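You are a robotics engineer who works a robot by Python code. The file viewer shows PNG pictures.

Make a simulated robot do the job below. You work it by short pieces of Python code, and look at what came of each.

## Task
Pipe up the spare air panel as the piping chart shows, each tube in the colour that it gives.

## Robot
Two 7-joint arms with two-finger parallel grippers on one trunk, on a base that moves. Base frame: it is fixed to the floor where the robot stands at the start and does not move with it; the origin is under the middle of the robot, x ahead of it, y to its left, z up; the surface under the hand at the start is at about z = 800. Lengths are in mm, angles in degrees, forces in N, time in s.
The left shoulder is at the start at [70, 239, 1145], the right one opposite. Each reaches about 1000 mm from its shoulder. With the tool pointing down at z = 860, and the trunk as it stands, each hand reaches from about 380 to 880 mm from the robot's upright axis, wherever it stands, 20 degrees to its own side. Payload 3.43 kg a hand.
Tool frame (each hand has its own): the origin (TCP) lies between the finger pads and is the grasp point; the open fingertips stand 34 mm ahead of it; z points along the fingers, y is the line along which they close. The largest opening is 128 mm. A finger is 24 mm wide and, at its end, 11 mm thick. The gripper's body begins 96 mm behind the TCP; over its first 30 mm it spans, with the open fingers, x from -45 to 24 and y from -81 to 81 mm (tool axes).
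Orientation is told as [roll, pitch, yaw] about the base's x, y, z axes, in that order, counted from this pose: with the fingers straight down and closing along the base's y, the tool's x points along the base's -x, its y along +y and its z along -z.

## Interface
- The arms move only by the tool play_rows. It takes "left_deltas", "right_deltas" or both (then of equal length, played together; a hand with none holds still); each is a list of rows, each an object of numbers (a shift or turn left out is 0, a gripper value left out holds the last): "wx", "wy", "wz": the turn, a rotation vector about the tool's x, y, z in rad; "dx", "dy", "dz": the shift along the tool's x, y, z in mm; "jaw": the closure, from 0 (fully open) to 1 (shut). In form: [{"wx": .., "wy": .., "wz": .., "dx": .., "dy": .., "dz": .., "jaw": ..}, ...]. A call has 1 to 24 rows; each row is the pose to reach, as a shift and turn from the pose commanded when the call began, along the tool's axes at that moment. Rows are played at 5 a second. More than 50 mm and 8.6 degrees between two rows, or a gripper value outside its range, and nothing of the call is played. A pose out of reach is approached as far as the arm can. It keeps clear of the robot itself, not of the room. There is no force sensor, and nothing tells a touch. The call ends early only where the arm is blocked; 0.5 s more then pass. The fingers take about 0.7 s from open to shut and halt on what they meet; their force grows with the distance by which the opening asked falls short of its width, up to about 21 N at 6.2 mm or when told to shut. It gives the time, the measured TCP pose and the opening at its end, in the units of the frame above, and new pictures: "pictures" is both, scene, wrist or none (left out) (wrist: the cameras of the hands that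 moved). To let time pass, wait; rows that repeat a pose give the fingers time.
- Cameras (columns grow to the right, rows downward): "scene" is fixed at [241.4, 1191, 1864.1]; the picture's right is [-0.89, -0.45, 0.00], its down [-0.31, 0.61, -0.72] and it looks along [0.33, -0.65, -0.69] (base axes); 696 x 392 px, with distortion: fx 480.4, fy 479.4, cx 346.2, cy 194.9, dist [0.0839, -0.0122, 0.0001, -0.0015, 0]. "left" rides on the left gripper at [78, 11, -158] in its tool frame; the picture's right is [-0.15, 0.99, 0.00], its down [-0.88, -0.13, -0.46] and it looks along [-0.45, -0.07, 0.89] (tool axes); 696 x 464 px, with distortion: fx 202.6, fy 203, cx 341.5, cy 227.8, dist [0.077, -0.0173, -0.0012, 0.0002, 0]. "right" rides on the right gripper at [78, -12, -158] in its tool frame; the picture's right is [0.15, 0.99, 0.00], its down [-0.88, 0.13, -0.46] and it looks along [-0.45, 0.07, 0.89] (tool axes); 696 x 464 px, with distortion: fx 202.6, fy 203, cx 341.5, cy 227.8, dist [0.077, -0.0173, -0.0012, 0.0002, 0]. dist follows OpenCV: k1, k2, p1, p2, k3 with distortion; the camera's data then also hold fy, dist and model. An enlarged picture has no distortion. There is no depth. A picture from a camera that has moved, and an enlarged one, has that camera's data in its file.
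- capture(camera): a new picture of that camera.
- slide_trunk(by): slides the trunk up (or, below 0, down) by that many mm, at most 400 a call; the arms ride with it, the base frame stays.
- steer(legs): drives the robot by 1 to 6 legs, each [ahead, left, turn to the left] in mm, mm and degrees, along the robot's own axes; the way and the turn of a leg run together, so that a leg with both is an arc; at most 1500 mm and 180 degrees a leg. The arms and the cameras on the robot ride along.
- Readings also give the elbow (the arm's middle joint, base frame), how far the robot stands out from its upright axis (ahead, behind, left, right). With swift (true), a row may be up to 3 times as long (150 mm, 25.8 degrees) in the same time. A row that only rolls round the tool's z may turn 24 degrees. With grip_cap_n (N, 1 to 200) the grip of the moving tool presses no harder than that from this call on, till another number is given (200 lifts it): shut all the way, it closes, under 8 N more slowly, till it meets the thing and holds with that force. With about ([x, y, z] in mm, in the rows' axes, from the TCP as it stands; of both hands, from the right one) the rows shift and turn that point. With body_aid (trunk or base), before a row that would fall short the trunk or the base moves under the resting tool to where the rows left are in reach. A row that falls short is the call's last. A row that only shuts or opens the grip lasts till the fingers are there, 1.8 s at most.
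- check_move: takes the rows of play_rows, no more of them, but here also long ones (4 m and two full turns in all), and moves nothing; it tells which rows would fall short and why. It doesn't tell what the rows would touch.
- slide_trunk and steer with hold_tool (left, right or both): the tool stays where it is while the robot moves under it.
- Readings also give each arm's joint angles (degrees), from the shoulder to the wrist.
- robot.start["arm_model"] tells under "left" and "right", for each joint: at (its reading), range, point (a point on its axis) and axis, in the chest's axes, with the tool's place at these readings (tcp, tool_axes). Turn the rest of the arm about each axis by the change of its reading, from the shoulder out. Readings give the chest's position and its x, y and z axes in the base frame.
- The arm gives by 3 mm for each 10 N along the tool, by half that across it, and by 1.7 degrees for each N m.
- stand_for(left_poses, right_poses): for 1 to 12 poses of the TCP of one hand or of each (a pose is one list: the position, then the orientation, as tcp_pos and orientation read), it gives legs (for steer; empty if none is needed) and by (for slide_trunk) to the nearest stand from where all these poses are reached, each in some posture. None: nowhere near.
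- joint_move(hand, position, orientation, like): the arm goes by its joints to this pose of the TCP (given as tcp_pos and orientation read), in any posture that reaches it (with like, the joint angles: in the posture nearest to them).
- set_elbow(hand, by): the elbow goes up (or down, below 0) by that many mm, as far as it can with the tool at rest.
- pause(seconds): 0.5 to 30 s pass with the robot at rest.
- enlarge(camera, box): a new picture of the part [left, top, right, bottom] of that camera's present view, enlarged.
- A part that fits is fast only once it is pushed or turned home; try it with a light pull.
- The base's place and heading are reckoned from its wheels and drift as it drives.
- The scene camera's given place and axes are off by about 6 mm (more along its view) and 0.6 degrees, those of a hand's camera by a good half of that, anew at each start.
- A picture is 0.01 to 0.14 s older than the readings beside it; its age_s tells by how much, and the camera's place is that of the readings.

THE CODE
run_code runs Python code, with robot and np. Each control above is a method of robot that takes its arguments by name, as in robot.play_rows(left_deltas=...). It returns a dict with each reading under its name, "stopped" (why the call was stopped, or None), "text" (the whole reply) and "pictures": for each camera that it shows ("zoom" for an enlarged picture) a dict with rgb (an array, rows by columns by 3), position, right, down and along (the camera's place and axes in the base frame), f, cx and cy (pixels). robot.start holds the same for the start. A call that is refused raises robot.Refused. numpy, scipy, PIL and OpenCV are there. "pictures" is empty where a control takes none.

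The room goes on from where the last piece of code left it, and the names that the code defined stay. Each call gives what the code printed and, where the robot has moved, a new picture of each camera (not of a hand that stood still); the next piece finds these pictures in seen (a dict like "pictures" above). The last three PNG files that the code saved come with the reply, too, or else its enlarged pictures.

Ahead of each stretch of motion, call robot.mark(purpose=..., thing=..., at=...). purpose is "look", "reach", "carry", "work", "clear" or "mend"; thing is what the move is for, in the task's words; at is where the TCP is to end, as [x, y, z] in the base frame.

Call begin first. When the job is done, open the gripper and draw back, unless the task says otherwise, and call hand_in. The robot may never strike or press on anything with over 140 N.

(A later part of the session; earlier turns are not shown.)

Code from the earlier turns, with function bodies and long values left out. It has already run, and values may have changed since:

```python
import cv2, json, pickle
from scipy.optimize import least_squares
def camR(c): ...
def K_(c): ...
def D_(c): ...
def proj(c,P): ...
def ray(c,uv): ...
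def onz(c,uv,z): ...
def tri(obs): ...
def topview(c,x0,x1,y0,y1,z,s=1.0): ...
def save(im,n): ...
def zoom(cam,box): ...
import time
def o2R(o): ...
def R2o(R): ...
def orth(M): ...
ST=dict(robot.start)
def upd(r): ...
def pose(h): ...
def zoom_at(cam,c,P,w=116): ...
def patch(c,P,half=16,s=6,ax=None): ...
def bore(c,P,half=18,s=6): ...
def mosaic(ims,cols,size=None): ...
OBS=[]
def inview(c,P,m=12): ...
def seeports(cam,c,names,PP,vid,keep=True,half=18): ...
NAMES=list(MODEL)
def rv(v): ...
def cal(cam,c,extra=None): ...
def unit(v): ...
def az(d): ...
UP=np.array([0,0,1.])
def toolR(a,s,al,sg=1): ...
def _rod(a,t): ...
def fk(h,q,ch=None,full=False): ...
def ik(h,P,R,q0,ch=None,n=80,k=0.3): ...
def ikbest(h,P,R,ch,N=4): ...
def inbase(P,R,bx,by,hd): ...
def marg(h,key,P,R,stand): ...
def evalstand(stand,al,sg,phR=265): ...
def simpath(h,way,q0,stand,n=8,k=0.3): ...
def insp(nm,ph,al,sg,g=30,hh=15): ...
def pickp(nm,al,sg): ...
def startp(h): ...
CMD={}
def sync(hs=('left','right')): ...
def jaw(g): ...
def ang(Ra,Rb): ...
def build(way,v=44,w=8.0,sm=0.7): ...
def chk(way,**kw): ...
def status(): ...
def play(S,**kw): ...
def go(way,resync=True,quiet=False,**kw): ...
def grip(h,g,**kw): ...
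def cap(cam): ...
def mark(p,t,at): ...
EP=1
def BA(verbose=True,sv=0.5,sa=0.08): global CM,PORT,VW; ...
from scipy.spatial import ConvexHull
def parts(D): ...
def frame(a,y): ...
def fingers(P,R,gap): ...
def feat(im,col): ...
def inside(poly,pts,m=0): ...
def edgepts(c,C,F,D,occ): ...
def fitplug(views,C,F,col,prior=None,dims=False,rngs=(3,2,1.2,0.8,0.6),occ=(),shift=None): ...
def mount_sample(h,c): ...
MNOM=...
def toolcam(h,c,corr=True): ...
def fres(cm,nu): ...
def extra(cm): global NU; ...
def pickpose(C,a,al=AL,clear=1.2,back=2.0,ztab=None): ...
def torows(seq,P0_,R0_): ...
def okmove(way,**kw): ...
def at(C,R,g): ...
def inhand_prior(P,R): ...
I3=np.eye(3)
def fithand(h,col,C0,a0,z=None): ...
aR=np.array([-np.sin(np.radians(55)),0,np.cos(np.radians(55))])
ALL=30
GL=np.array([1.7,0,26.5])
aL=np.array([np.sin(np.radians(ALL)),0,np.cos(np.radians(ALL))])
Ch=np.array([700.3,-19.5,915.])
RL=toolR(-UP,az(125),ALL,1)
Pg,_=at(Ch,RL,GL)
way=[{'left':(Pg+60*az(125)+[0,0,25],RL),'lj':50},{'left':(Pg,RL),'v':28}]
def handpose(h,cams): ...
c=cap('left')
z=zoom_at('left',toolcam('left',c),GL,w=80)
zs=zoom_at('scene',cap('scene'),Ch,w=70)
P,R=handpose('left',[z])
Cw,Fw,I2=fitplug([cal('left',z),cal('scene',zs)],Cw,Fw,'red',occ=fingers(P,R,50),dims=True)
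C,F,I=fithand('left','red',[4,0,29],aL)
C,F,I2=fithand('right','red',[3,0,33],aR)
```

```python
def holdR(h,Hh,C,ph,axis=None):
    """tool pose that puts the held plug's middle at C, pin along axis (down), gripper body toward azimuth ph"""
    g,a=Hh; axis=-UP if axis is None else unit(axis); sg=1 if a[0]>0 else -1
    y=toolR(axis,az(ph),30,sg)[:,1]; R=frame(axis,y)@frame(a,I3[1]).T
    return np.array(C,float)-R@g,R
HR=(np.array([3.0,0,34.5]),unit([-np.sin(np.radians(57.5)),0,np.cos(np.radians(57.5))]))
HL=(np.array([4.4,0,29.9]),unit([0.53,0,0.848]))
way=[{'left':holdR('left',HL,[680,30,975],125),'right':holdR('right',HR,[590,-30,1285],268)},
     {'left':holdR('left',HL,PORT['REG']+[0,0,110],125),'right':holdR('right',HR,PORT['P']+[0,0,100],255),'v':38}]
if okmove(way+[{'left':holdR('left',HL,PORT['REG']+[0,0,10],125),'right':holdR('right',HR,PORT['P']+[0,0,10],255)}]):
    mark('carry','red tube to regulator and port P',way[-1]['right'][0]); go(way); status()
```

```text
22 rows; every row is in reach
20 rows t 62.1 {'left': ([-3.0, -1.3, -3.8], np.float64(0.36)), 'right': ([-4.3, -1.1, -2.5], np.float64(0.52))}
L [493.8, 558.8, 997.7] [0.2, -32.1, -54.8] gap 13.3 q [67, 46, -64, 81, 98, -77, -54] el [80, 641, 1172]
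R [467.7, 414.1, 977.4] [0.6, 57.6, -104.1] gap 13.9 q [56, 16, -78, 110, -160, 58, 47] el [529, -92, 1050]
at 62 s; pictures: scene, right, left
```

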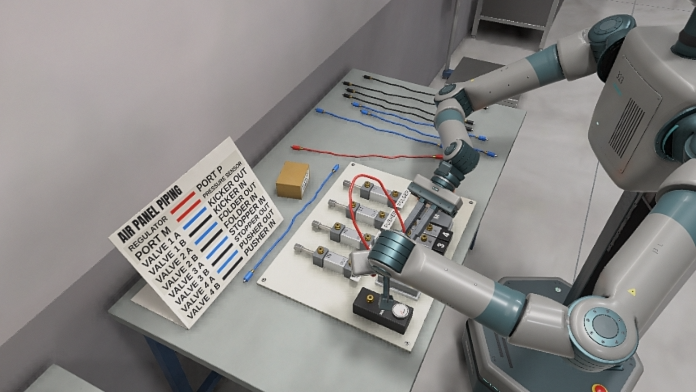

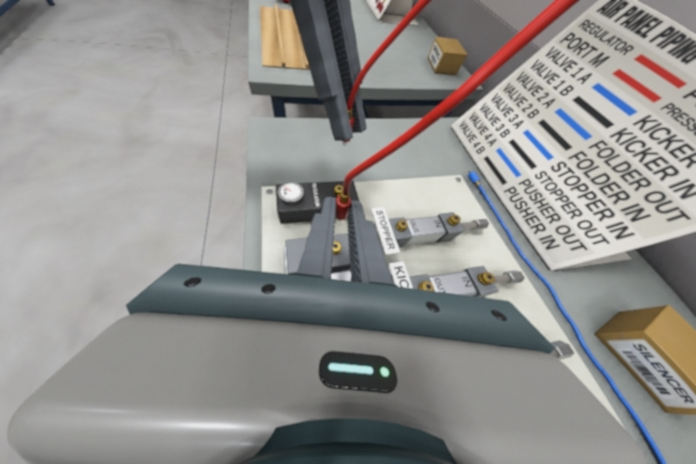

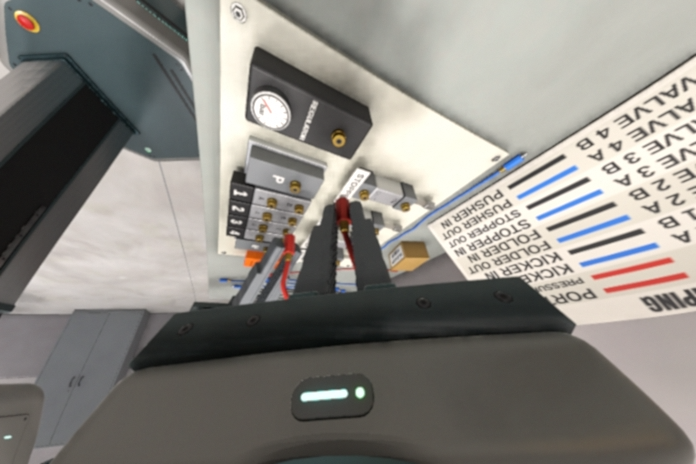

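```python
USED=set()
def pnp(cam,vid,sv=0.7,sa=0.1):
    ob=[o for o in OBS if o['vid']==vid]
    if not ob: return np.zeros(6)
    P=np.array([PORT[o['k']] for o in ob]); ds=np.array([o['d'] for o in ob]); q0=(P-ob[0]['pos'])@ob[0]['R'].T
    def f(x):
        e=CM[cam]+x; q=(q0-e[:3])@rv(-np.radians(e[3:])).T; q/=np.linalg.norm(q,axis=1)[:,None]
        r=(q-ds)/0.0004; r=r/np.sqrt(np.sqrt(1+(r*r).sum(1,keepdims=True)/9))
        return np.r_[r.ravel(),x/np.array([sv]*3+[sa]*3)]
    s=least_squares(f,np.zeros(6),method='lm'); return s.x
VN=[5]
def view(cam,names=None,nmax=7,ba=False):
    c=cap(cam); vid=cam+str(VN[0]); VN[0]+=1; cc=cal(cam,c)
    ks=[k for k in (names or NAMES) if k not in USED and inview(cc,PORT[k]) and -unit(PORT[k]-cc['position'])[2]>0.33]
    ks=sorted(ks,key=lambda k:np.linalg.norm(PORT[k]-cc['position']))[:nmax]
    PP={k:onz(c,proj(cc,PORT[k])[0],PORT[k][2]) for k in ks}
    out,ims=seeports(cam,c,ks,PP,vid,half=13)
    if ba: BA(); e=VW.get(vid,np.zeros(6))
    else: e=pnp(cam,vid)
    return dict(cam=cam,c=c,vid=vid,e=e,ports=list(out),ims=ims)
def tpose(V):
    cc=cal(V['cam'],V['c'],V['e']); tc=toolcam(V['cam'],V['c']); R=camR(cc).T@camR(tc); return cc['position']-R@tc['position'],R
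def vzoom(V,P,mm=75):
    cc=cal(V['cam'],V['c'],V['e']); d=np.linalg.norm(P-cc['position']); q=camR(cc)@(P-cc['position'])
    w=np.clip(1.5*mm*cc['f']*d/q[2]**2,60,200)
    return cal(V['cam'],zoom_at(V['cam'],cc,P,w=w),V['e'])
def stereo(h,Hh,Vs,col,shift=None,rngs=(3,2,1.2,0.8,0.6)):
    """Vs[0] is the hand's own view"""
    P,R=tpose(Vs[0]); C=P+R@Hh[0]; F=R@frame(Hh[1],I3[1])
    occ=[]
    for V in Vs:
        if V['cam']!='scene': occ+=fingers(*tpose(V),ST[V['cam']+'_finger_gap']-0.5)
    zs=[vzoom(V,C) for V in Vs]
    C,F,I=fitplug(zs,C,F,col,prior=inhand_prior(P,R),occ=occ,shift=shift or [0]+[0.3]*(len(Vs)-1),rngs=rngs)
    g=R.T@(C-P); a=R.T@F[:,2]
    print(h,'g',g,'angle %.1f'%np.degrees(np.arctan2(abs(a[0]),a[2])),'ay %.3f'%a[1],'sd',I['sd'][:5],'n',I['n'],'cost %.1f'%I['cost'],'| C',C,'axis',F[:,2].round(3).tolist())
    return (g,a),C,F,I
VR=view('right',nmax=9); VL=view('left',nmax=9); print(VR['ports'],VL['ports'])
s=BA(); VR['e']=VW[VR['vid']]; VL['e']=VW[VL['vid']]; print(VR['e'],VL['e'])
HR2,CR,FR,I1=stereo('right',HR,[VR,VL],'red'); HL2,CL,FL,I2=stereo('left',HL,[VL,VR],'red')
save(mosaic(I1['ims']+I2['ims'],4),'m.png')
```

```text
['P'] ['REG', 'P', 'SO', '1A', '1B', '2A', 'SI', '2B']
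panel [455.52 389.51 863.58  -0.02  -0.04   0.62] sd [0.29 0.27 0.4  0.03 0.03 0.04] rms 0.25 ep [ 0.02  0.51 -0.37]
left [-1.22 -3.64  1.85  0.04 -0.36 -0.02] sd [0.24 0.35 0.36 0.05 0.05 0.05]
right [ 0.18  0.04  0.63  0.11 -0.02  0.18] sd [0.23 0.34 0.38 0.04 0.04 0.05]
scene [ 2.45  0.92 -0.3   0.18 -0.26 -0.3 ] sd [0.99 0.87 0.44 0.04 0.04 0.04]
[-0.55 -0.16 -0.    0.02 -0.07  0.01] [ 0.47  0.19  0.35  0.01  0.06 -0.05]
right g [ 2.09 -0.37 35.55] angle 54.7 ay -0.015 sd [0.16 0.22 0.27 0.16 0.25] n 177 cost 9.3 | C [476.28 443.11 959.32] axis [0.002, 0.048, -0.999]
left g [ 5.31 -0.03 27.31] angle 30.6 ay 0.003 sd [0.15 0.2  0.18 0.14 0.19] n 128 cost 3.1 | C [499.7  550.26 971.41] axis [0.02, -0.018, -1.0]
at 63 s; pictures: m.png
```

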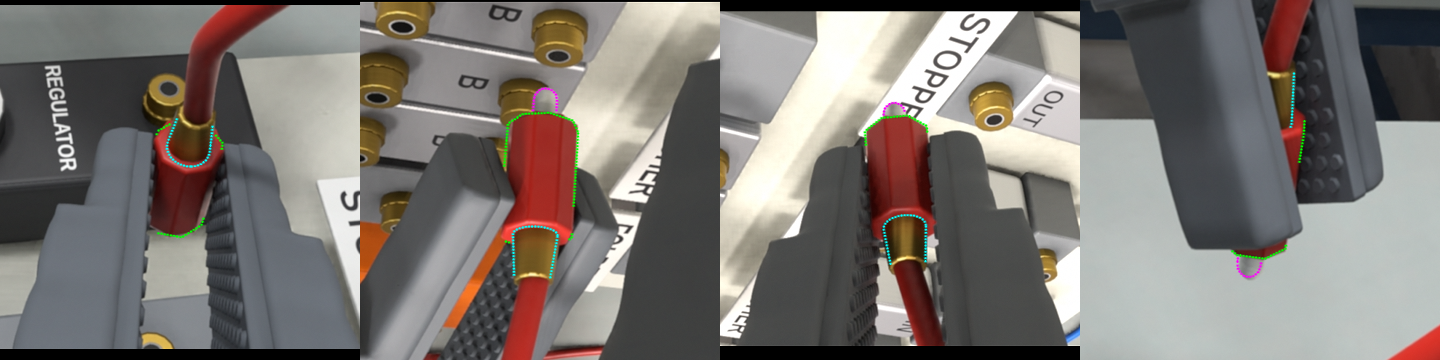

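```python
def view(cam,names=None,nmax=7):
    c=cap(cam); vid=cam+str(VN[0]); VN[0]+=1; cc=cal(cam,c); ks=[]
    if cam!='scene':
        occ=[]
        for h in('left','right'): occ+=fingers(*pose(h),ST[h+'_finger_gap'])
        polys=[]
        for V in occ:
            if np.all((V-cc['position'])@camR(cc)[2]>25): u=proj(cc,V); polys.append(u[ConvexHull(u).vertices])
    for k in (names or NAMES):
        if k in USED or not inview(cc,PORT[k]) or -unit(PORT[k]-cc['position'])[2]<0.33: continue
        if cam!='scene':
            u,v=proj(cc,PORT[k])[0]
            lim=(263+(u-180)*0.108 if cam=='right' else 312-(u-165)*0.097)-8
            if v>lim and 120<u<580 or v>lim+45: continue
            if any(inside(p,[(u,v)],2)[0] for p in polys): continue
        ks.append(k)
    ks=sorted(ks,key=lambda k:np.linalg.norm(PORT[k]-cc['position']))[:nmax]
    PP={k:onz(c,proj(cc,PORT[k])[0],PORT[k][2]) for k in ks}
    out,ims=seeports(cam,c,ks,PP,vid,half=13)
    for o in OBS: o.setdefault('ep',EP)
    return dict(cam=cam,c=c,vid=vid,e=pnp(cam,vid),ports=list(out),ims=ims)
HR,HL=HR2,HL2
def flat(Hh): return (Hh[0],unit([Hh[1][0],0,Hh[1][2]]))
HR=flat(HR);HL=flat(HL)
CMD['right']=tpose(VR); CMD['left']=tpose(VL)
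TIP=22.0
way=[{'left':holdR('left',HL,PORT['REG']+[0,0,TIP+6],125),'right':holdR('right',HR,PORT['P']+[0,0,TIP+6],255),'v':25}]
mark('carry','red tube to regulator and port P',way[-1]['right'][0]); go(way,resync=False); status()
VR=view('right'); VL=view('left'); print(VR['ports'],VL['ports'],VR['e'],VL['e'])
HR2,CR,FR,I1=stereo('right',HR,[VR,VL],'red'); HL2,CL,FL,I2=stereo('left',HL,[VL,VR],'red')
print('tip-port R',CR+TIP*FR[:,2]-PORT['P'],'L',CL+TIP*FL[:,2]-PORT['REG'])
save(mosaic(I1['ims']+I2['ims'],4),'m.png')
```

```text
6 rows t 64.4 {'left': ([0.9, 0.1, 1.5], np.float64(0.28)), 'right': ([-1.0, 1.7, 1.0], np.float64(0.28))}
L [499.4, 557.8, 919.3] [-0.2, -30.7, -54.7] gap 13.3 q [63, 43, -66, 76, 96, -72, -59] el [90, 628, 1140]
R [471.5, 417.2, 911.4] [-0.1, 55.0, -105.1] gap 13.9 q [52, 16, -80, 104, -162, 54, 46] el [513, -99, 1028]
['KO', 'SO', 'REG', 'KI', 'SI'] ['REG', 'P', '1A', 'SI', 'KO'] [-0.57 -0.68  0.51  0.05 -0.05 -0.08] [-0.04  1.01  1.44 -0.04  0.05 -0.03]
right g [ 2.17  0.03 35.83] angle 55.7 ay -0.011 sd [0.16 0.2  0.27 0.14 0.23] n 183 cost 7.8 | C [480.47 444.97 892.  ] axis [-0.014, -0.011, -1.0]
left g [ 5.7   0.16 26.29] angle 30.3 ay -0.000 sd [0.2  0.38 0.34 0.17 0.24] n 88 cost 2.6 | C [504.22 550.91 893.39] axis [-0.001, -0.007, -1.0]
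tip-port R [ 0.22 -0.04  6.43] L [0.41 0.72 7.83]
at 65 s; pictures: scene, right, left, m.png
```

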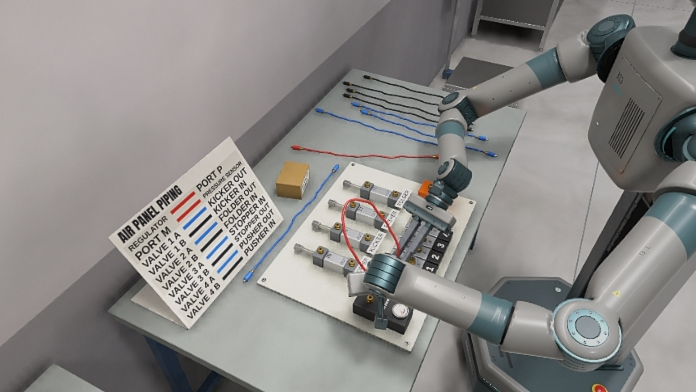

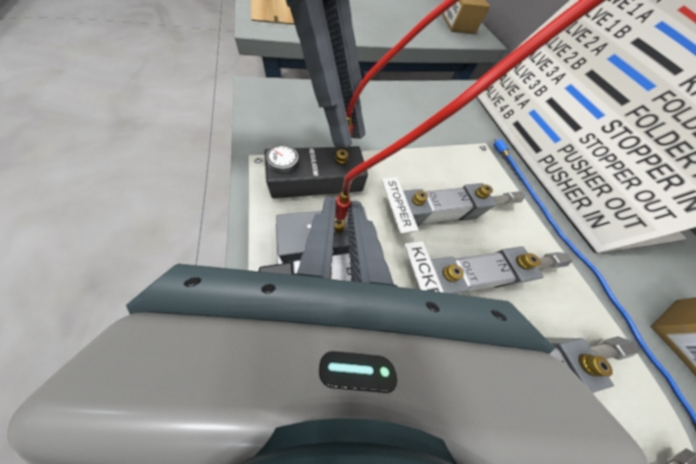

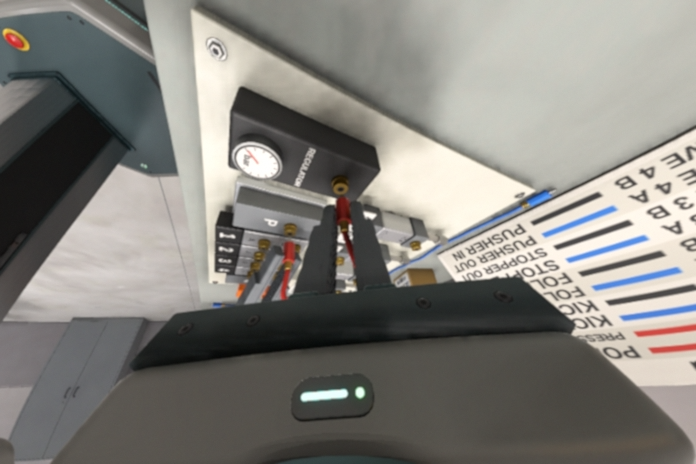

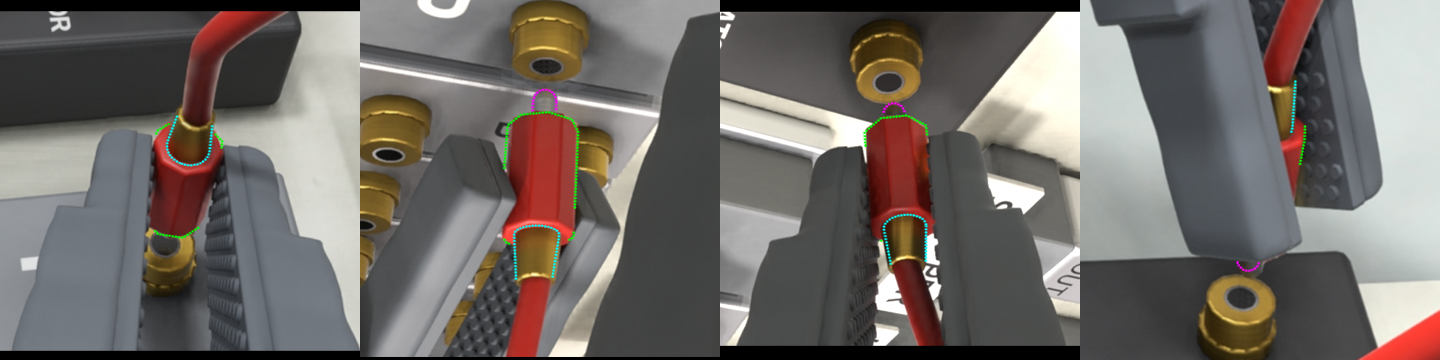

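```python
def shift(h,d): P,R=CMD[h]; return (P+np.array(d,float),R)
e=CR+TIP*FR[:,2]-PORT['P']
mark('work','red tube into port P',CMD['right'][0]-[0,0,e[2]+9.5])
go([{'right':shift('right',[-e[0],-e[1],-e[2]-9.5-2.5]),'v':5}],resync=False); status()
VR=view('right'); VL=view('left'); print(VR['ports'],VL['ports'])
HR2,CR,FR,I1=stereo('right',HR,[VR,VL],'red')
print('face-port R',CR+12.5*FR[:,2]-PORT['P'])
z=vzoom(VL,PORT['P']+[0,0,8],50)
save(mosaic(I1['ims']+[cv2.resize(z['rgb'],(545,360))],3),'m.png')
```

```text
6 rows t 66.1 {'right': ([0.8, 2.0, 7.9], np.float64(0.91))}
L [498.7, 557.4, 919.4] [-0.1, -30.6, -54.7] gap 13.3 q [63, 43, -66, 75, 96, -72, -59] el [94, 622, 1143]
R [473.0, 417.5, 899.9] [0.2, 55.6, -104.6] gap 13.9 q [51, 16, -80, 102, -164, 51, 46] el [505, -102, 1021]
['KO', 'SO', 'REG', 'KI', 'SI'] ['REG', '1A', 'SI', 'KO']
right g [ 2.15 -0.23 36.  ] angle 55.6 ay -0.013 sd [0.2  0.32 0.32 0.18 0.29] n 174 cost 9.1 | C [480.24 445.04 880.23] axis [-0.009, 0.003, -1.0]
face-port R [0.2  0.31 4.15]
at 67 s; pictures: scene, right, m.png
```

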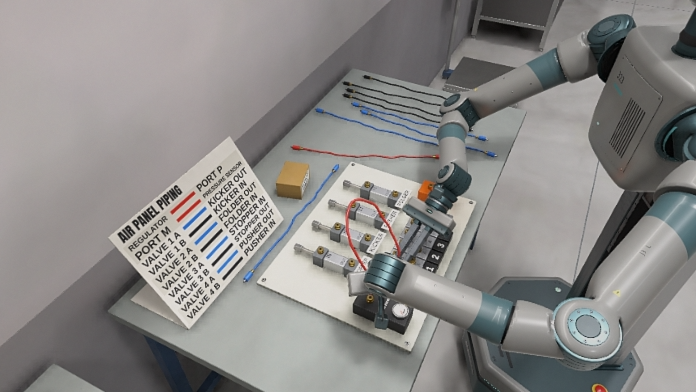

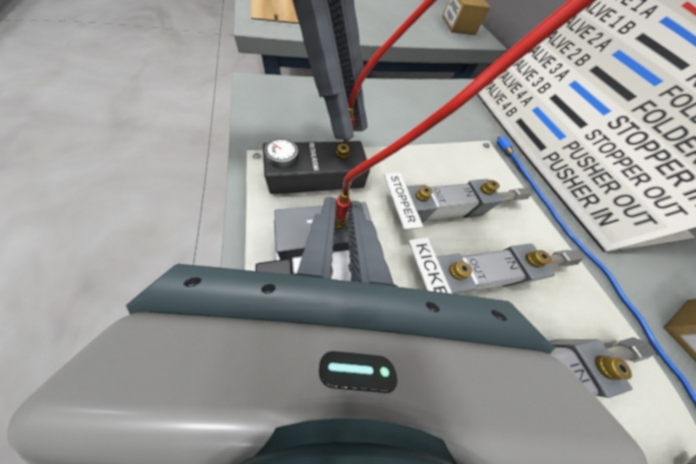

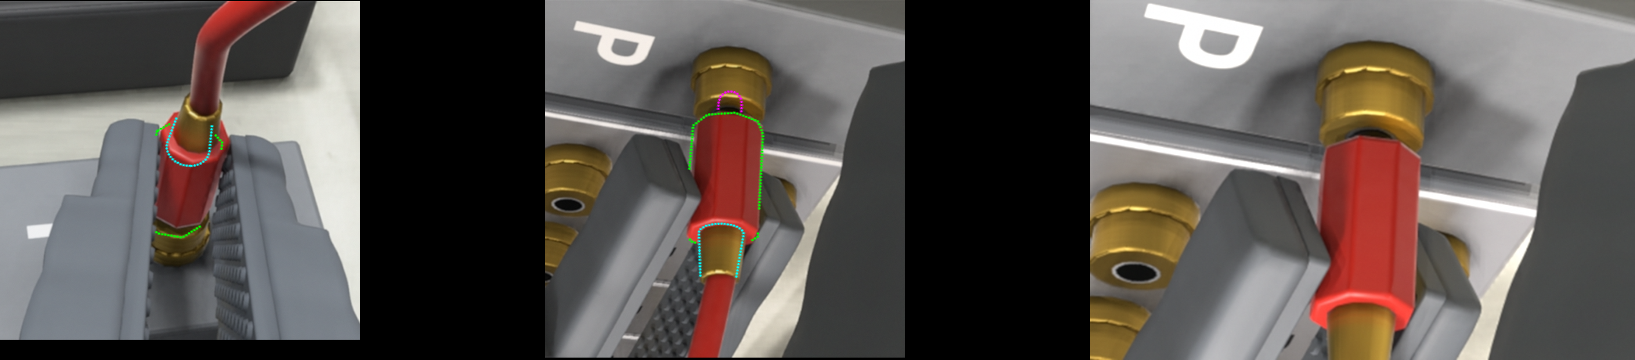

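```python
r=upd(robot.pause(seconds=0.5)); status(); print(CMD['right'][0],R2o(CMD['right'][1]))
VR=view('right'); VL=view('left'); print(VR['ports'],VL['ports'])
HR2,CR,FR,I1=stereo('right',HR,[VR,VL],'red')
print('face-port R',CR+12.5*FR[:,2]-PORT['P'])
z=vzoom(VL,PORT['P']+[0,0,8],50)
save(mosaic(I1['ims']+[cv2.resize(z['rgb'],(545,360))],3),'m.png')
```

```text
L [498.6, 557.8, 919.2] [-0.1, -30.6, -54.7] gap 13.3 q [63, 43, -66, 75, 96, -72, -59] el [94, 622, 1143]
R [473.1, 417.5, 899.6] [0.2, 55.7, -104.8] gap 13.9 q [51, 16, -80, 102, -164, 51, 46] el [507, -101, 1020]
[472.24 415.52 891.97] [   0.     54.72 -105.  ]
['KO', 'SO', 'REG', 'KI', 'SI'] ['REG', '1A', 'SI', 'KO']
right g [ 2.47 -0.3  35.87] angle 56.7 ay -0.008 sd [0.17 0.19 0.27 0.14 0.21] n 198 cost 9.3 | C [480.19 445.18 880.36] axis [-0.009, -0.015, -1.0]
face-port R [0.15 0.22 4.28]
at 67 s; pictures: scene, m.png
```

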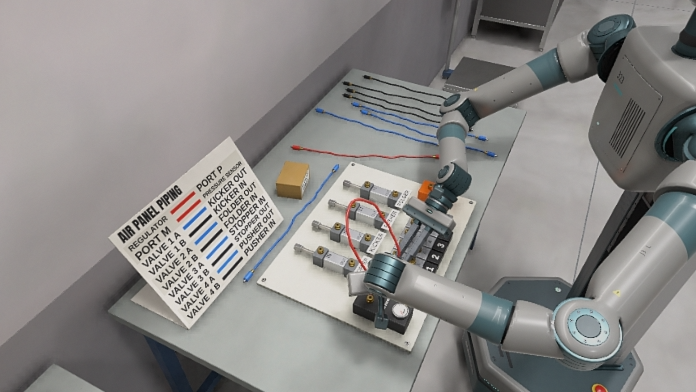

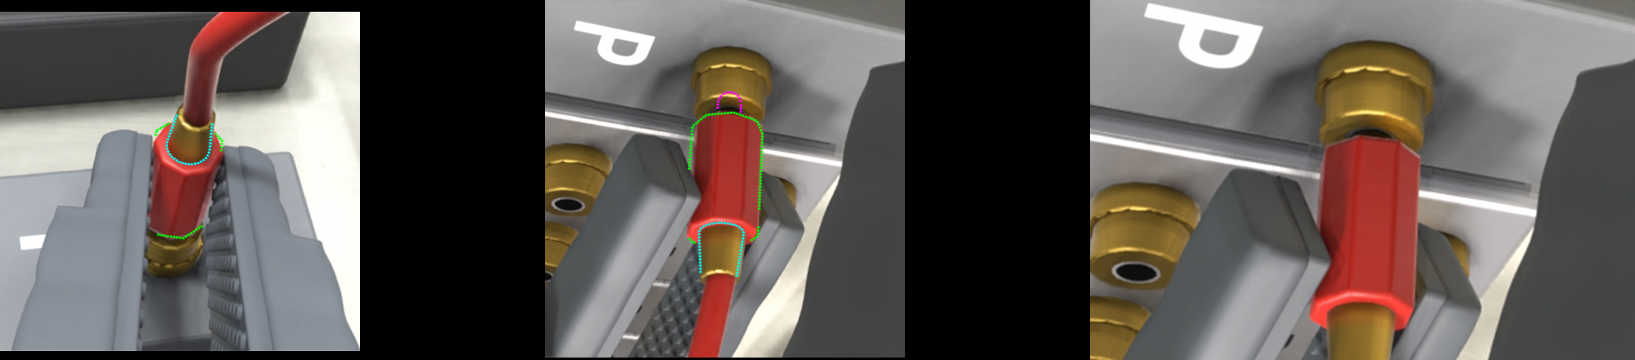

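```python
go([{'right':shift('right',[0,0,-4.0]),'v':3}],resync=False); r=upd(robot.pause(seconds=0.5)); status(); print(CMD['right'][0],R2o(CMD['right'][1]))
VR=view('right'); VL=view('left'); print(VR['ports'],VL['ports'])
HR2,CR,FR,I1=stereo('right',HR,[VR,VL],'red',rngs=(5,4,3,2,1.2,.8,.6))
print('face-port R',CR+12.5*FR[:,2]-PORT['P'])
z=vzoom(VL,PORT['P']+[0,0,8],50)
save(mosaic(I1['ims']+[cv2.resize(z['rgb'],(545,360))],3),'m.png')
```

```text
4 rows t 67.9 {'right': ([0.6, 1.7, 8.0], np.float64(0.81))}
L [498.7, 557.5, 919.5] [-0.1, -30.6, -54.7] gap 13.3 q [63, 43, -66, 75, 96, -72, -59] el [94, 622, 1143]
R [472.8, 417.2, 896.0] [0.1, 55.5, -104.7] gap 13.9 q [51, 16, -80, 102, -164, 51, 46] el [508, -101, 1020]
[472.24 415.52 887.97] [   0.     54.72 -105.  ]
['KO', 'SO', 'REG', 'KI', 'SI'] ['REG', 'SI', 'KO']
right g [ 2.32 -0.37 35.97] angle 56.1 ay -0.009 sd [0.15 0.19 0.27 0.13 0.21] n 190 cost 9.8 | C [480.1  445.14 876.33] axis [-0.009, -0.007, -1.0]
face-port R [0.06 0.28 0.25]
at 68 s; pictures: scene, right, m.png
```

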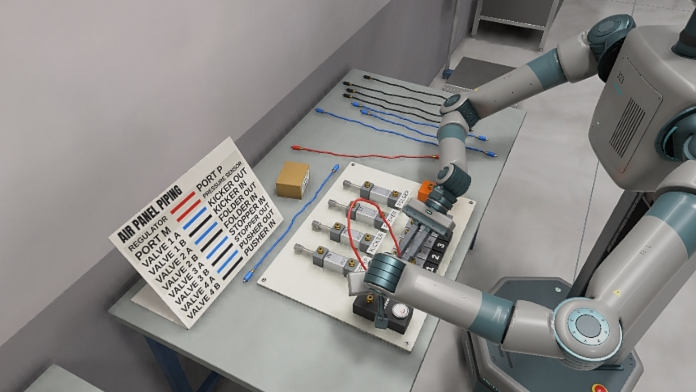

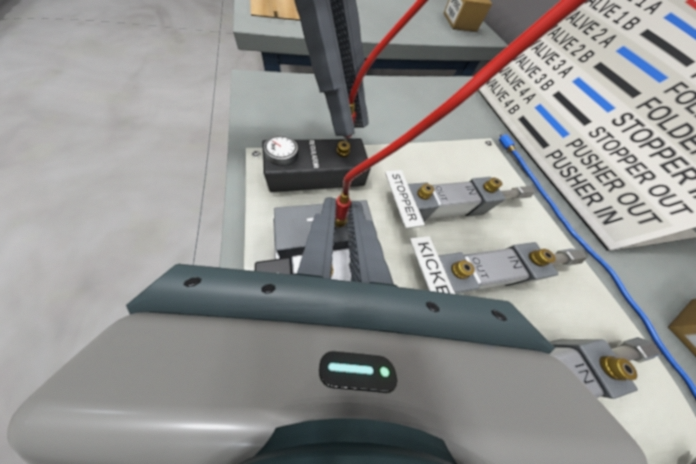

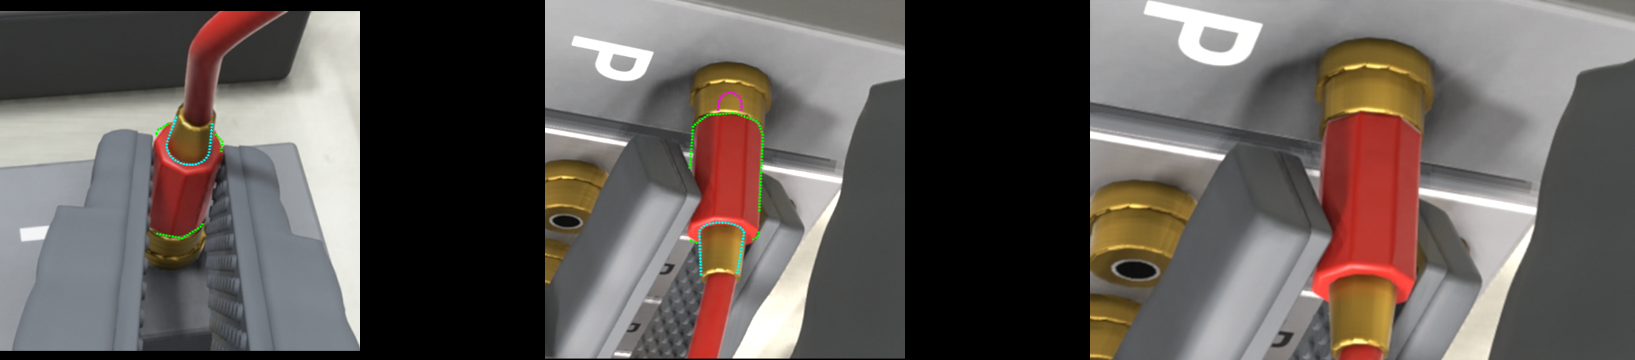

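```python
go([{'right':shift('right',[0,0,-2.5]),'v':3}],resync=False); print('pressed',ST['right_tcp_pos'])
go([{'right':shift('right',[0,0,12.5]),'v':5}],resync=False); print('pulled',ST['right_tcp_pos'])
time.sleep(1.0)
VR=view('right'); VL=view('left')
HR2,CR,FR,I1=stereo('right',HR,[VR,VL],'red'); print('face-port R',CR+12.5*FR[:,2]-PORT['P'])
HL2,CL,FL,I2=stereo('left',HL,[VL,VR],'red'); e=CL+TIP*FL[:,2]-PORT['REG']; print('L tip',e)
save(mosaic(I1['ims']+I2['ims'],4),'m.png')
```

```text
3 rows t 69.2 {'right': ([0.6, 1.6, 10.4], np.float64(1.03))}
pressed [472.8, 417.1, 895.9]
5 rows t 70.5 {'right': ([0.4, 2.6, -2.5], np.float64(0.76))}
pulled [472.6, 418.1, 895.5]
right g [ 2.35 -0.39 35.9 ] angle 56.0 ay -0.009 sd [0.16 0.19 0.27 0.14 0.2 ] n 191 cost 9.8 | C [480.33 445.55 877.86] axis [-0.02, -0.027, -0.999]
face-port R [0.16 0.44 1.78]
left g [ 5.59  0.08 26.56] angle 30.3 ay 0.002 sd [0.2  0.39 0.36 0.17 0.26] n 91 cost 3.2 | C [504.37 550.95 893.7 ] axis [0.002, -0.006, -1.0]
L tip [0.61 0.79 8.14]
at 71 s; pictures: scene, m.png
```

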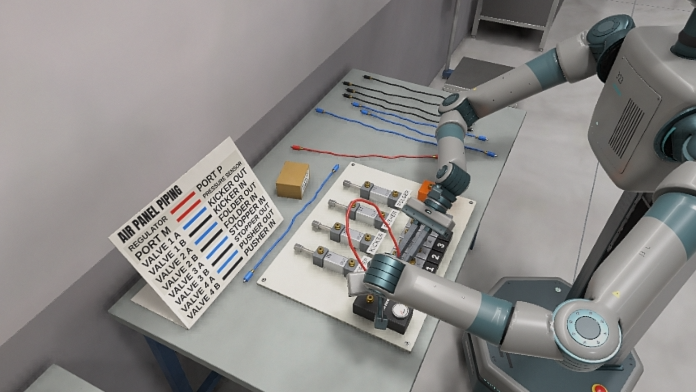

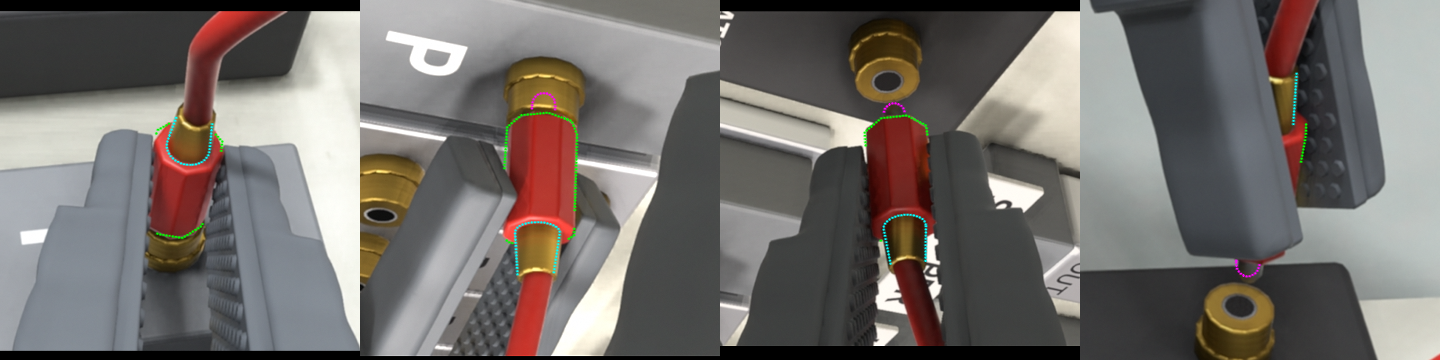

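```python
go([{'right':shift('right',[0,0,4.0]),'v':3}],resync=False); print('pulled',ST['right_tcp_pos'],ST['right_orientation'],CMD['right'][0])
time.sleep(1.0)
VR=view('right'); VL=view('left')
HR2,CR,FR,I1=stereo('right',HR,[VR,VL],'red',rngs=(5,4,3,2,1.2,.8,.6)); print('face-port R',CR+12.5*FR[:,2]-PORT['P'],tpose(VR)[0],R2o(tpose(VR)[1]))
z=vzoom(VL,PORT['P']+[0,0,8],50)
save(mosaic(I1['ims']+[cv2.resize(z['rgb'],(545,360))],3),'m.png')
```

```text
4 rows t 72.0 {'right': ([0.1, 1.3, -2.8], np.float64(0.88))}
pulled [472.3, 416.8, 899.2] [-0.5, 53.9, -105.3] [472.24 415.52 901.97]
right g [ 2.48 -0.33 35.9 ] angle 56.5 ay -0.006 sd [0.17 0.19 0.27 0.14 0.22] n 193 cost 9.3 | C [480.44 445.76 879.75] axis [-0.021, -0.038, -0.999]
face-port R [0.26 0.51 3.68] [473.01 416.15 898.8 ] [  -0.36   54.08 -105.15]
at 72 s; pictures: scene, m.png
```

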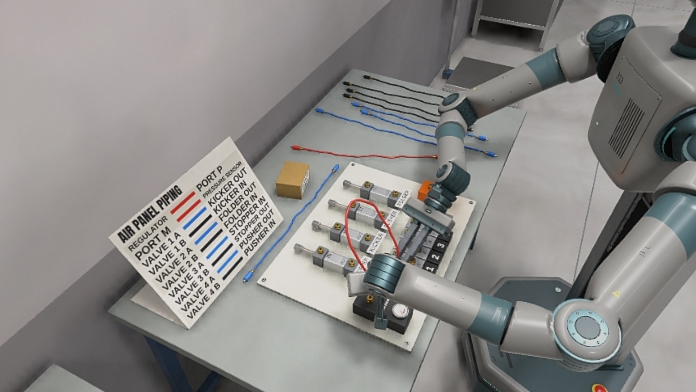

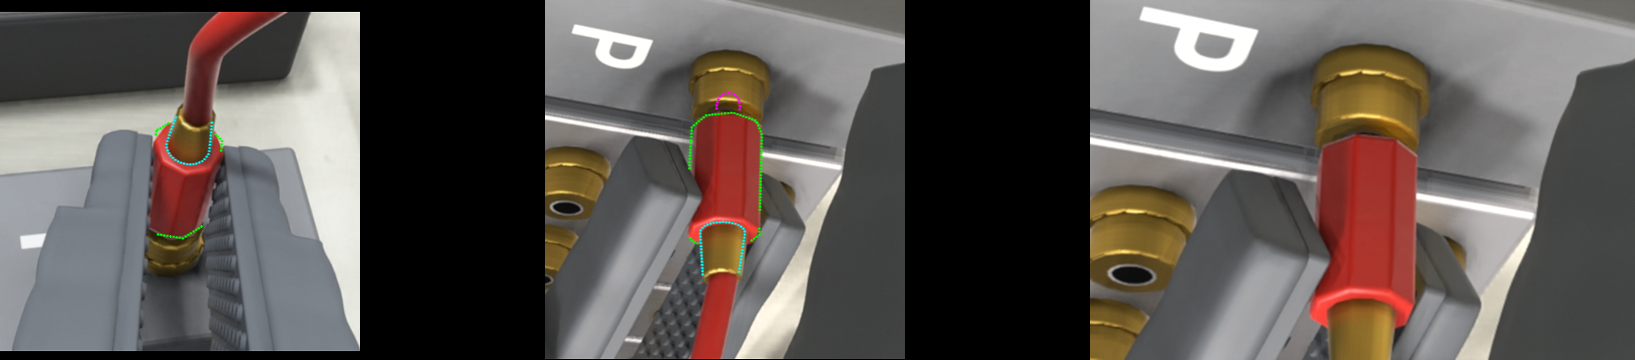

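```python
mark('work','red tube into port P',[473,416,895])
go([{'right':shift('right',[0.3,0.3,882.0-CMD['right'][0][2]]),'v':4}],resync=False); print(ST['right_tcp_pos'],ST['right_orientation'],CMD['right'][0])
time.sleep(1.0)
VR=view('right'); VL=view('left')
HR2,CR,FR,I1=stereo('right',HR,[VR,VL],'red',rngs=(5,4,3,2,1.2,.8,.6)); print('face-port R',CR+12.5*FR[:,2]-PORT['P'],tpose(VR)[0],R2o(tpose(VR)[1]))
z=vzoom(VL,PORT['P']+[0,0,8],50)
save(mosaic(I1['ims']+[cv2.resize(z['rgb'],(545,360))],3),'m.png')
```

```text
7 rows t 73.9 {'right': ([-0.6, 0.8, 12.8], np.float64(1.39))}
[471.9, 416.6, 894.8] [0.1, 56.1, -104.7] [472.54 415.82 882.  ]
right g [ 1.97 -0.16 35.38] angle 57.9 ay -0.012 sd [0.16 0.19 0.27 0.14 0.21] n 181 cost 8.7 | C [480.24 445.5  876.5 ] axis [-0.017, -0.026, -1.0]
face-port R [0.1  0.4  0.42] [472.57 415.98 894.54] [   0.19   56.2  -104.65]
at 74 s; pictures: scene, right, m.png
```

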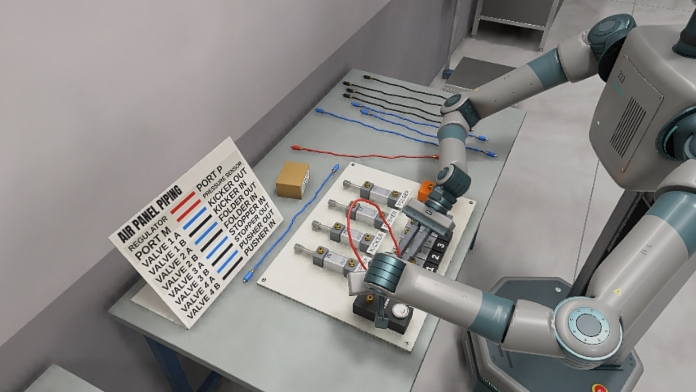

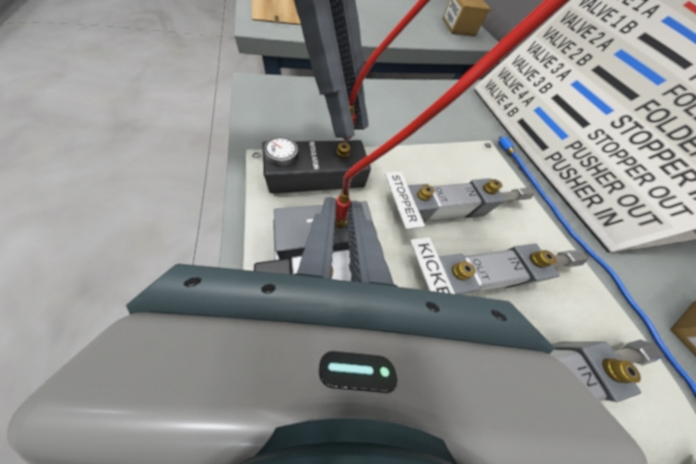

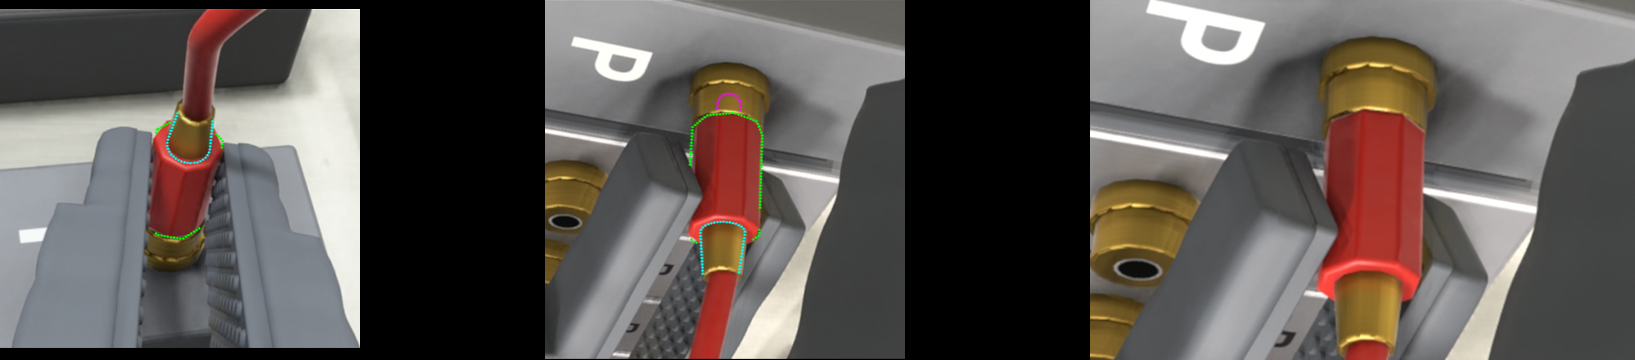

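```python
go([{'right':shift('right',[0,0,900.5-CMD['right'][0][2]]),'v':6}],resync=False); print(ST['right_tcp_pos'],ST['right_orientation'],CMD['right'][0])
time.sleep(1.0)
VR=view('right'); VL=view('left')
HR2,CR,FR,I1=stereo('right',HR2,[VR,VL],'red',rngs=(5,4,3,2,1.2,.8,.6)); print('face-port R',CR+12.5*FR[:,2]-PORT['P'],tpose(VR)[0],R2o(tpose(VR)[1]))
z=vzoom(VL,PORT['P']+[0,0,8],50)
save(mosaic(I1['ims']+[cv2.resize(z['rgb'],(545,360))],3),'m.png')
```

```text
6 rows t 75.8 {'right': ([0.1, 3.4, -2.8], np.float64(0.4))}
[472.6, 419.2, 897.7] [-0.3, 54.4, -105.1] [472.54 415.82 900.5 ]
right g [ 2.4  -0.39 35.17] angle 58.3 ay -0.007 sd [0.16 0.19 0.27 0.14 0.2 ] n 191 cost 10.0 | C [480.44 446.18 879.58] axis [-0.027, -0.063, -0.998]
face-port R [0.18 0.63 3.52] [473.2  417.05 898.06] [  -0.28   54.47 -105.03]
at 76 s; pictures: scene, right, m.png
```

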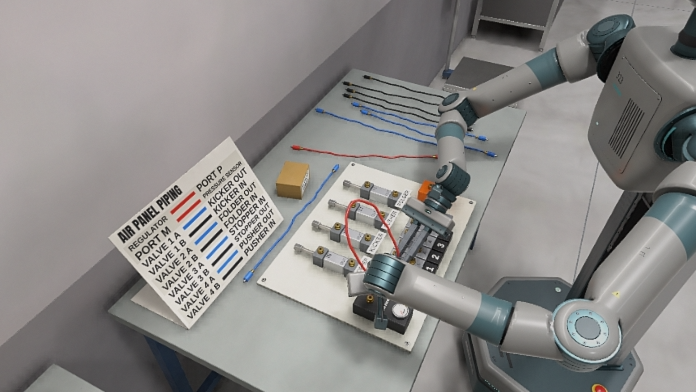

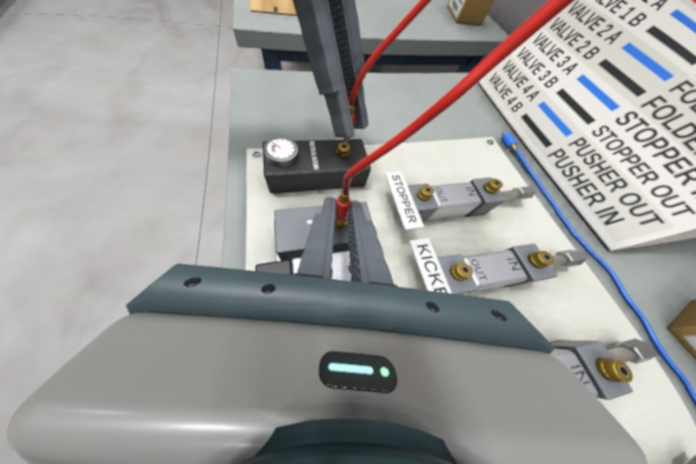

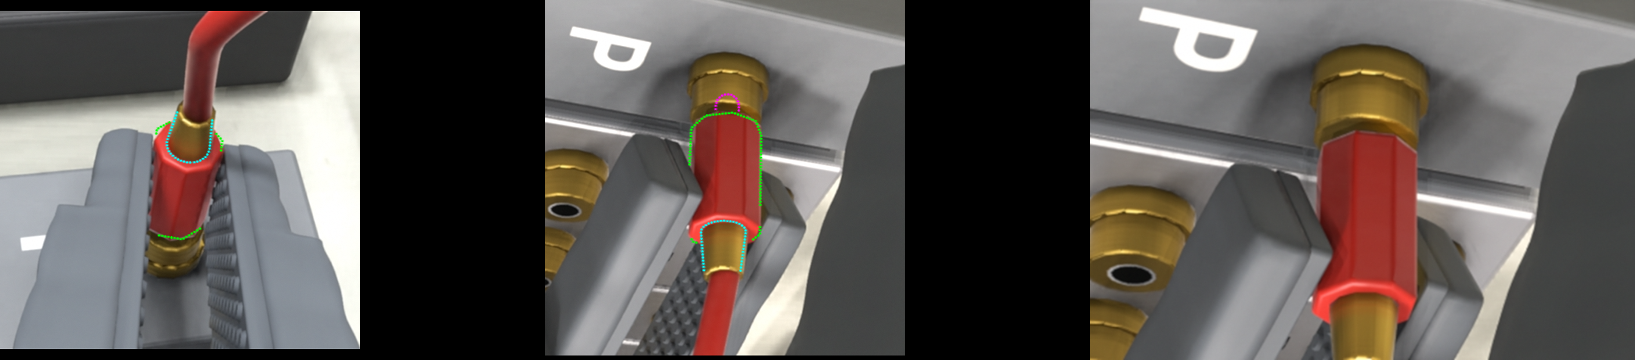

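```python
HR=flat(HR2)
e=CL+TIP*FL[:,2]-PORT['REG']
Rt=holdR('right',HR,PORT['P']+[0.0,-0.3,12.8-10],255)
mark('work','red tube into port P and regulator',Rt[0]+[0,0,10])
go([{'left':shift('left',[-e[0],-e[1],-e[2]+2]),'v':5},{'right':Rt,'left':shift('left',[-e[0],-e[1],-e[2]-9.2-9.5]),'v':5}],resync=False); status()
time.sleep(1.0)
VR=view('right'); VL=view('left')
HR2,CR,FR,I1=stereo('right',HR,[VR,VL],'red'); print('face-port R',CR+12.5*FR[:,2]-PORT['P'],tpose(VR)[0]-CMD['right'][0])
HL2,CL,FL,I2=stereo('left',HL,[VL,VR],'red'); print('face-port L',CL+12.5*FL[:,2]-PORT['REG'],tpose(VL)[0]-CMD['left'][0])
save(mosaic(I1['ims']+I2['ims'],4),'m.png')
```

```text
8 rows t 77.9 {'left': ([-0.8, 0.9, 10.2], np.float64(0.33)), 'right': ([-0.1, 2.4, 10.0], np.float64(1.08))}
L [497.1, 557.8, 901.1] [0.2, -30.8, -54.9] gap 13.9 q [61, 42, -66, 74, 96, -70, -61] el [92, 621, 1133]
R [472.1, 416.6, 892.8] [-0.1, 59.4, -105.0] gap 13.9 q [33, 11, -59, 102, -164, 52, 22] el [417, -109, 936]
right g [ 1.97 -0.36 35.81] angle 58.7 ay -0.005 sd [0.17 0.21 0.25 0.15 0.24] n 189 cost 8.7 | C [479.92 444.87 876.07] axis [-0.003, 0.013, -1.0]
face-port R [-0.04  0.27 -0.01] [-0.15 -0.2   9.83]
left g [ 5.72  0.28 26.18] angle 32.0 ay -0.005 sd [0.2  0.32 0.31 0.13 0.25] n 92 cost 2.4 | C [503.55 551.14 876.74] axis [-0.014, 0.016, -1.0]
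face-port L [-0.42  1.31  0.68] [ 0.51  0.97 11.23]
at 78 s; pictures: scene, right, left, m.png
```

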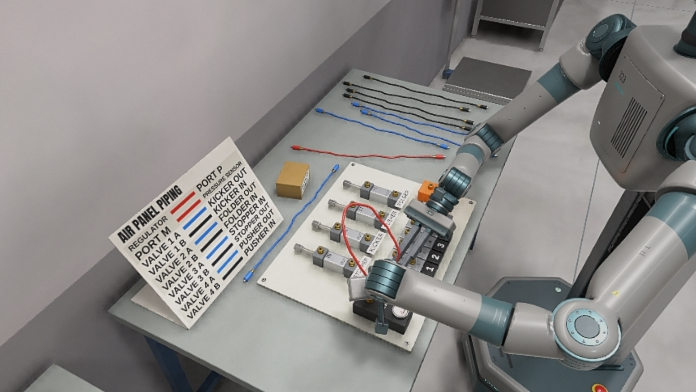

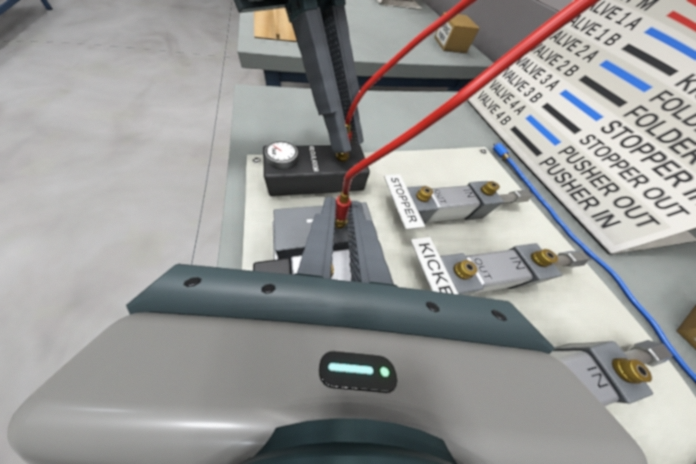

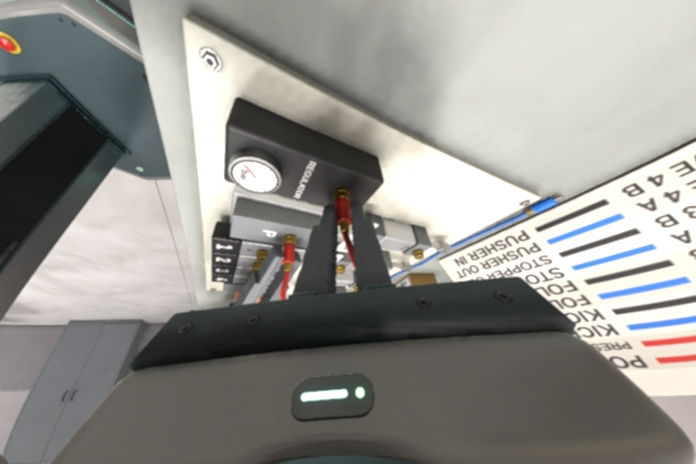

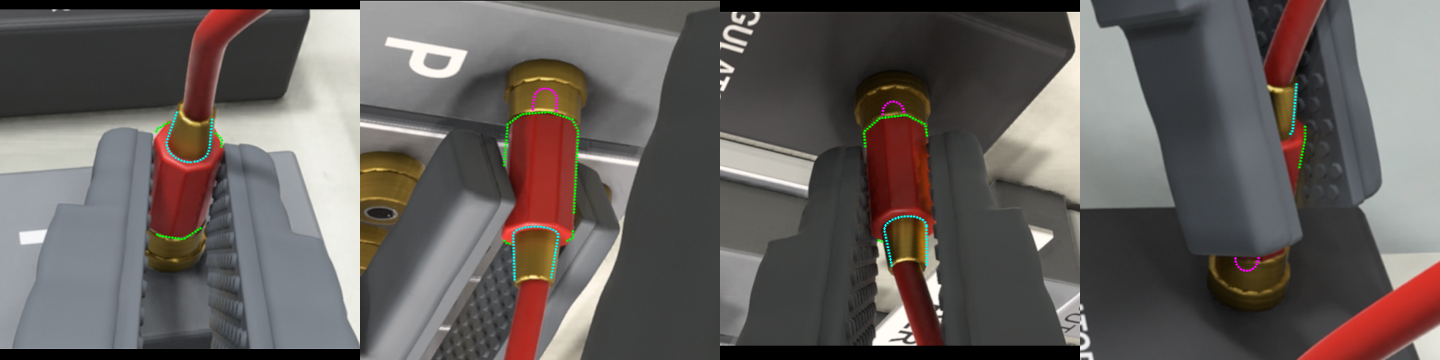

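```python
def release(hs,ease=7.0,gap=27):
    x={h:shift(h,[0,0,ease]) for h in hs}; x['v']=7
    S=build([x],sm=0)
    for h in hs:
        P,R,j=S[h][-1]; S[h]=[(P,R,j),(P,R,jaw(gap))]
    play(S)
def back(h,d=70,up=10):
    P,R=CMD[h]; return (P-d*R[:,2]+[0,0,up],R)
mark('clear','red tube',back('right')[0])
release(['left','right']); status()
go([{'left':back('left',80,0),'right':back('right',80,20),'v':25}],resync=False); status(); USED|={'P','REG'}
time.sleep(1)
VR=view('right'); VL=view('left'); print(VR['ports'],VL['ports'])
def seated(k,col,Vs,roll=0):
    C0=PORT[k]+[0,0,12.5]; occ=[]
    for V in Vs:
        if V['cam']!='scene': occ+=fingers(*tpose(V),ST[V['cam']+'_finger_gap']-0.5)
    zs=[vzoom(V,C0) for V in Vs]; best=None
    pr=lambda C,F: np.r_[(C+12.5*F[:,2]-PORT[k])[:2]/0.25,F[:2,2]/0.04]
    for ro in(0,15,30):
        C,F,I=fitplug(zs,C0,frame(-UP,az(ro)),col,prior=pr,occ=occ,shift=[0.1]*len(Vs),rngs=(2.5,1.5,.8,.6))
        if best is None or I['cost']/max(I['n'],1)<best[2]['cost']/max(best[2]['n'],1): best=(C,F,I)
    C,F,I=best; print(k,'face-port',C+12.5*F[:,2]-PORT[k],'tilt %.1f'%np.degrees(np.arccos(-F[2,2])),'n',I['n'],'cost %.1f'%I['cost'])
    return I['ims']
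ims=seated('P','red',[VR,VL])+seated('REG','red',[VL,VR]); save(mosaic(ims,4),'m.png')
```

```text
L [497.3, 555.1, 899.1] [-0.5, -30.7, -54.5] gap 26.5 q [61, 43, -66, 74, 96, -71, -60] el [86, 623, 1132]
R [473.7, 417.2, 891.6] [-0.1, 58.5, -105.0] gap 26.9 q [34, 11, -59, 102, -164, 53, 22] el [420, -109, 939]
6 rows t 80.8 {'left': ([0.9, -0.9, 2.0], np.float64(0.5)), 'right': ([1.6, 1.4, 1.7], np.float64(0.42))}
L [475.4, 589.4, 968.8] [-0.5, -30.7, -54.5] gap 26.5 q [65, 47, -64, 77, 98, -77, -59] el [67, 638, 1165]
R [456.2, 349.9, 953.5] [-0.2, 58.7, -105.0] gap 26.9 q [33, 17, -56, 119, -162, 64, 24] el [434, -154, 939]
['2A', '1A', 'KO', 'SO', 'KI', 'SI'] ['1A', '2A', 'SI', 'KO', '3A', '4A', '4B']
P face-port [0.14 0.12 0.21] tilt 0.9 n 247 cost 7.9
REG face-port [0.03 0.08 0.24] tilt 0.7 n 300 cost 9.5
at 81 s; pictures: scene, right, left, m.png
```

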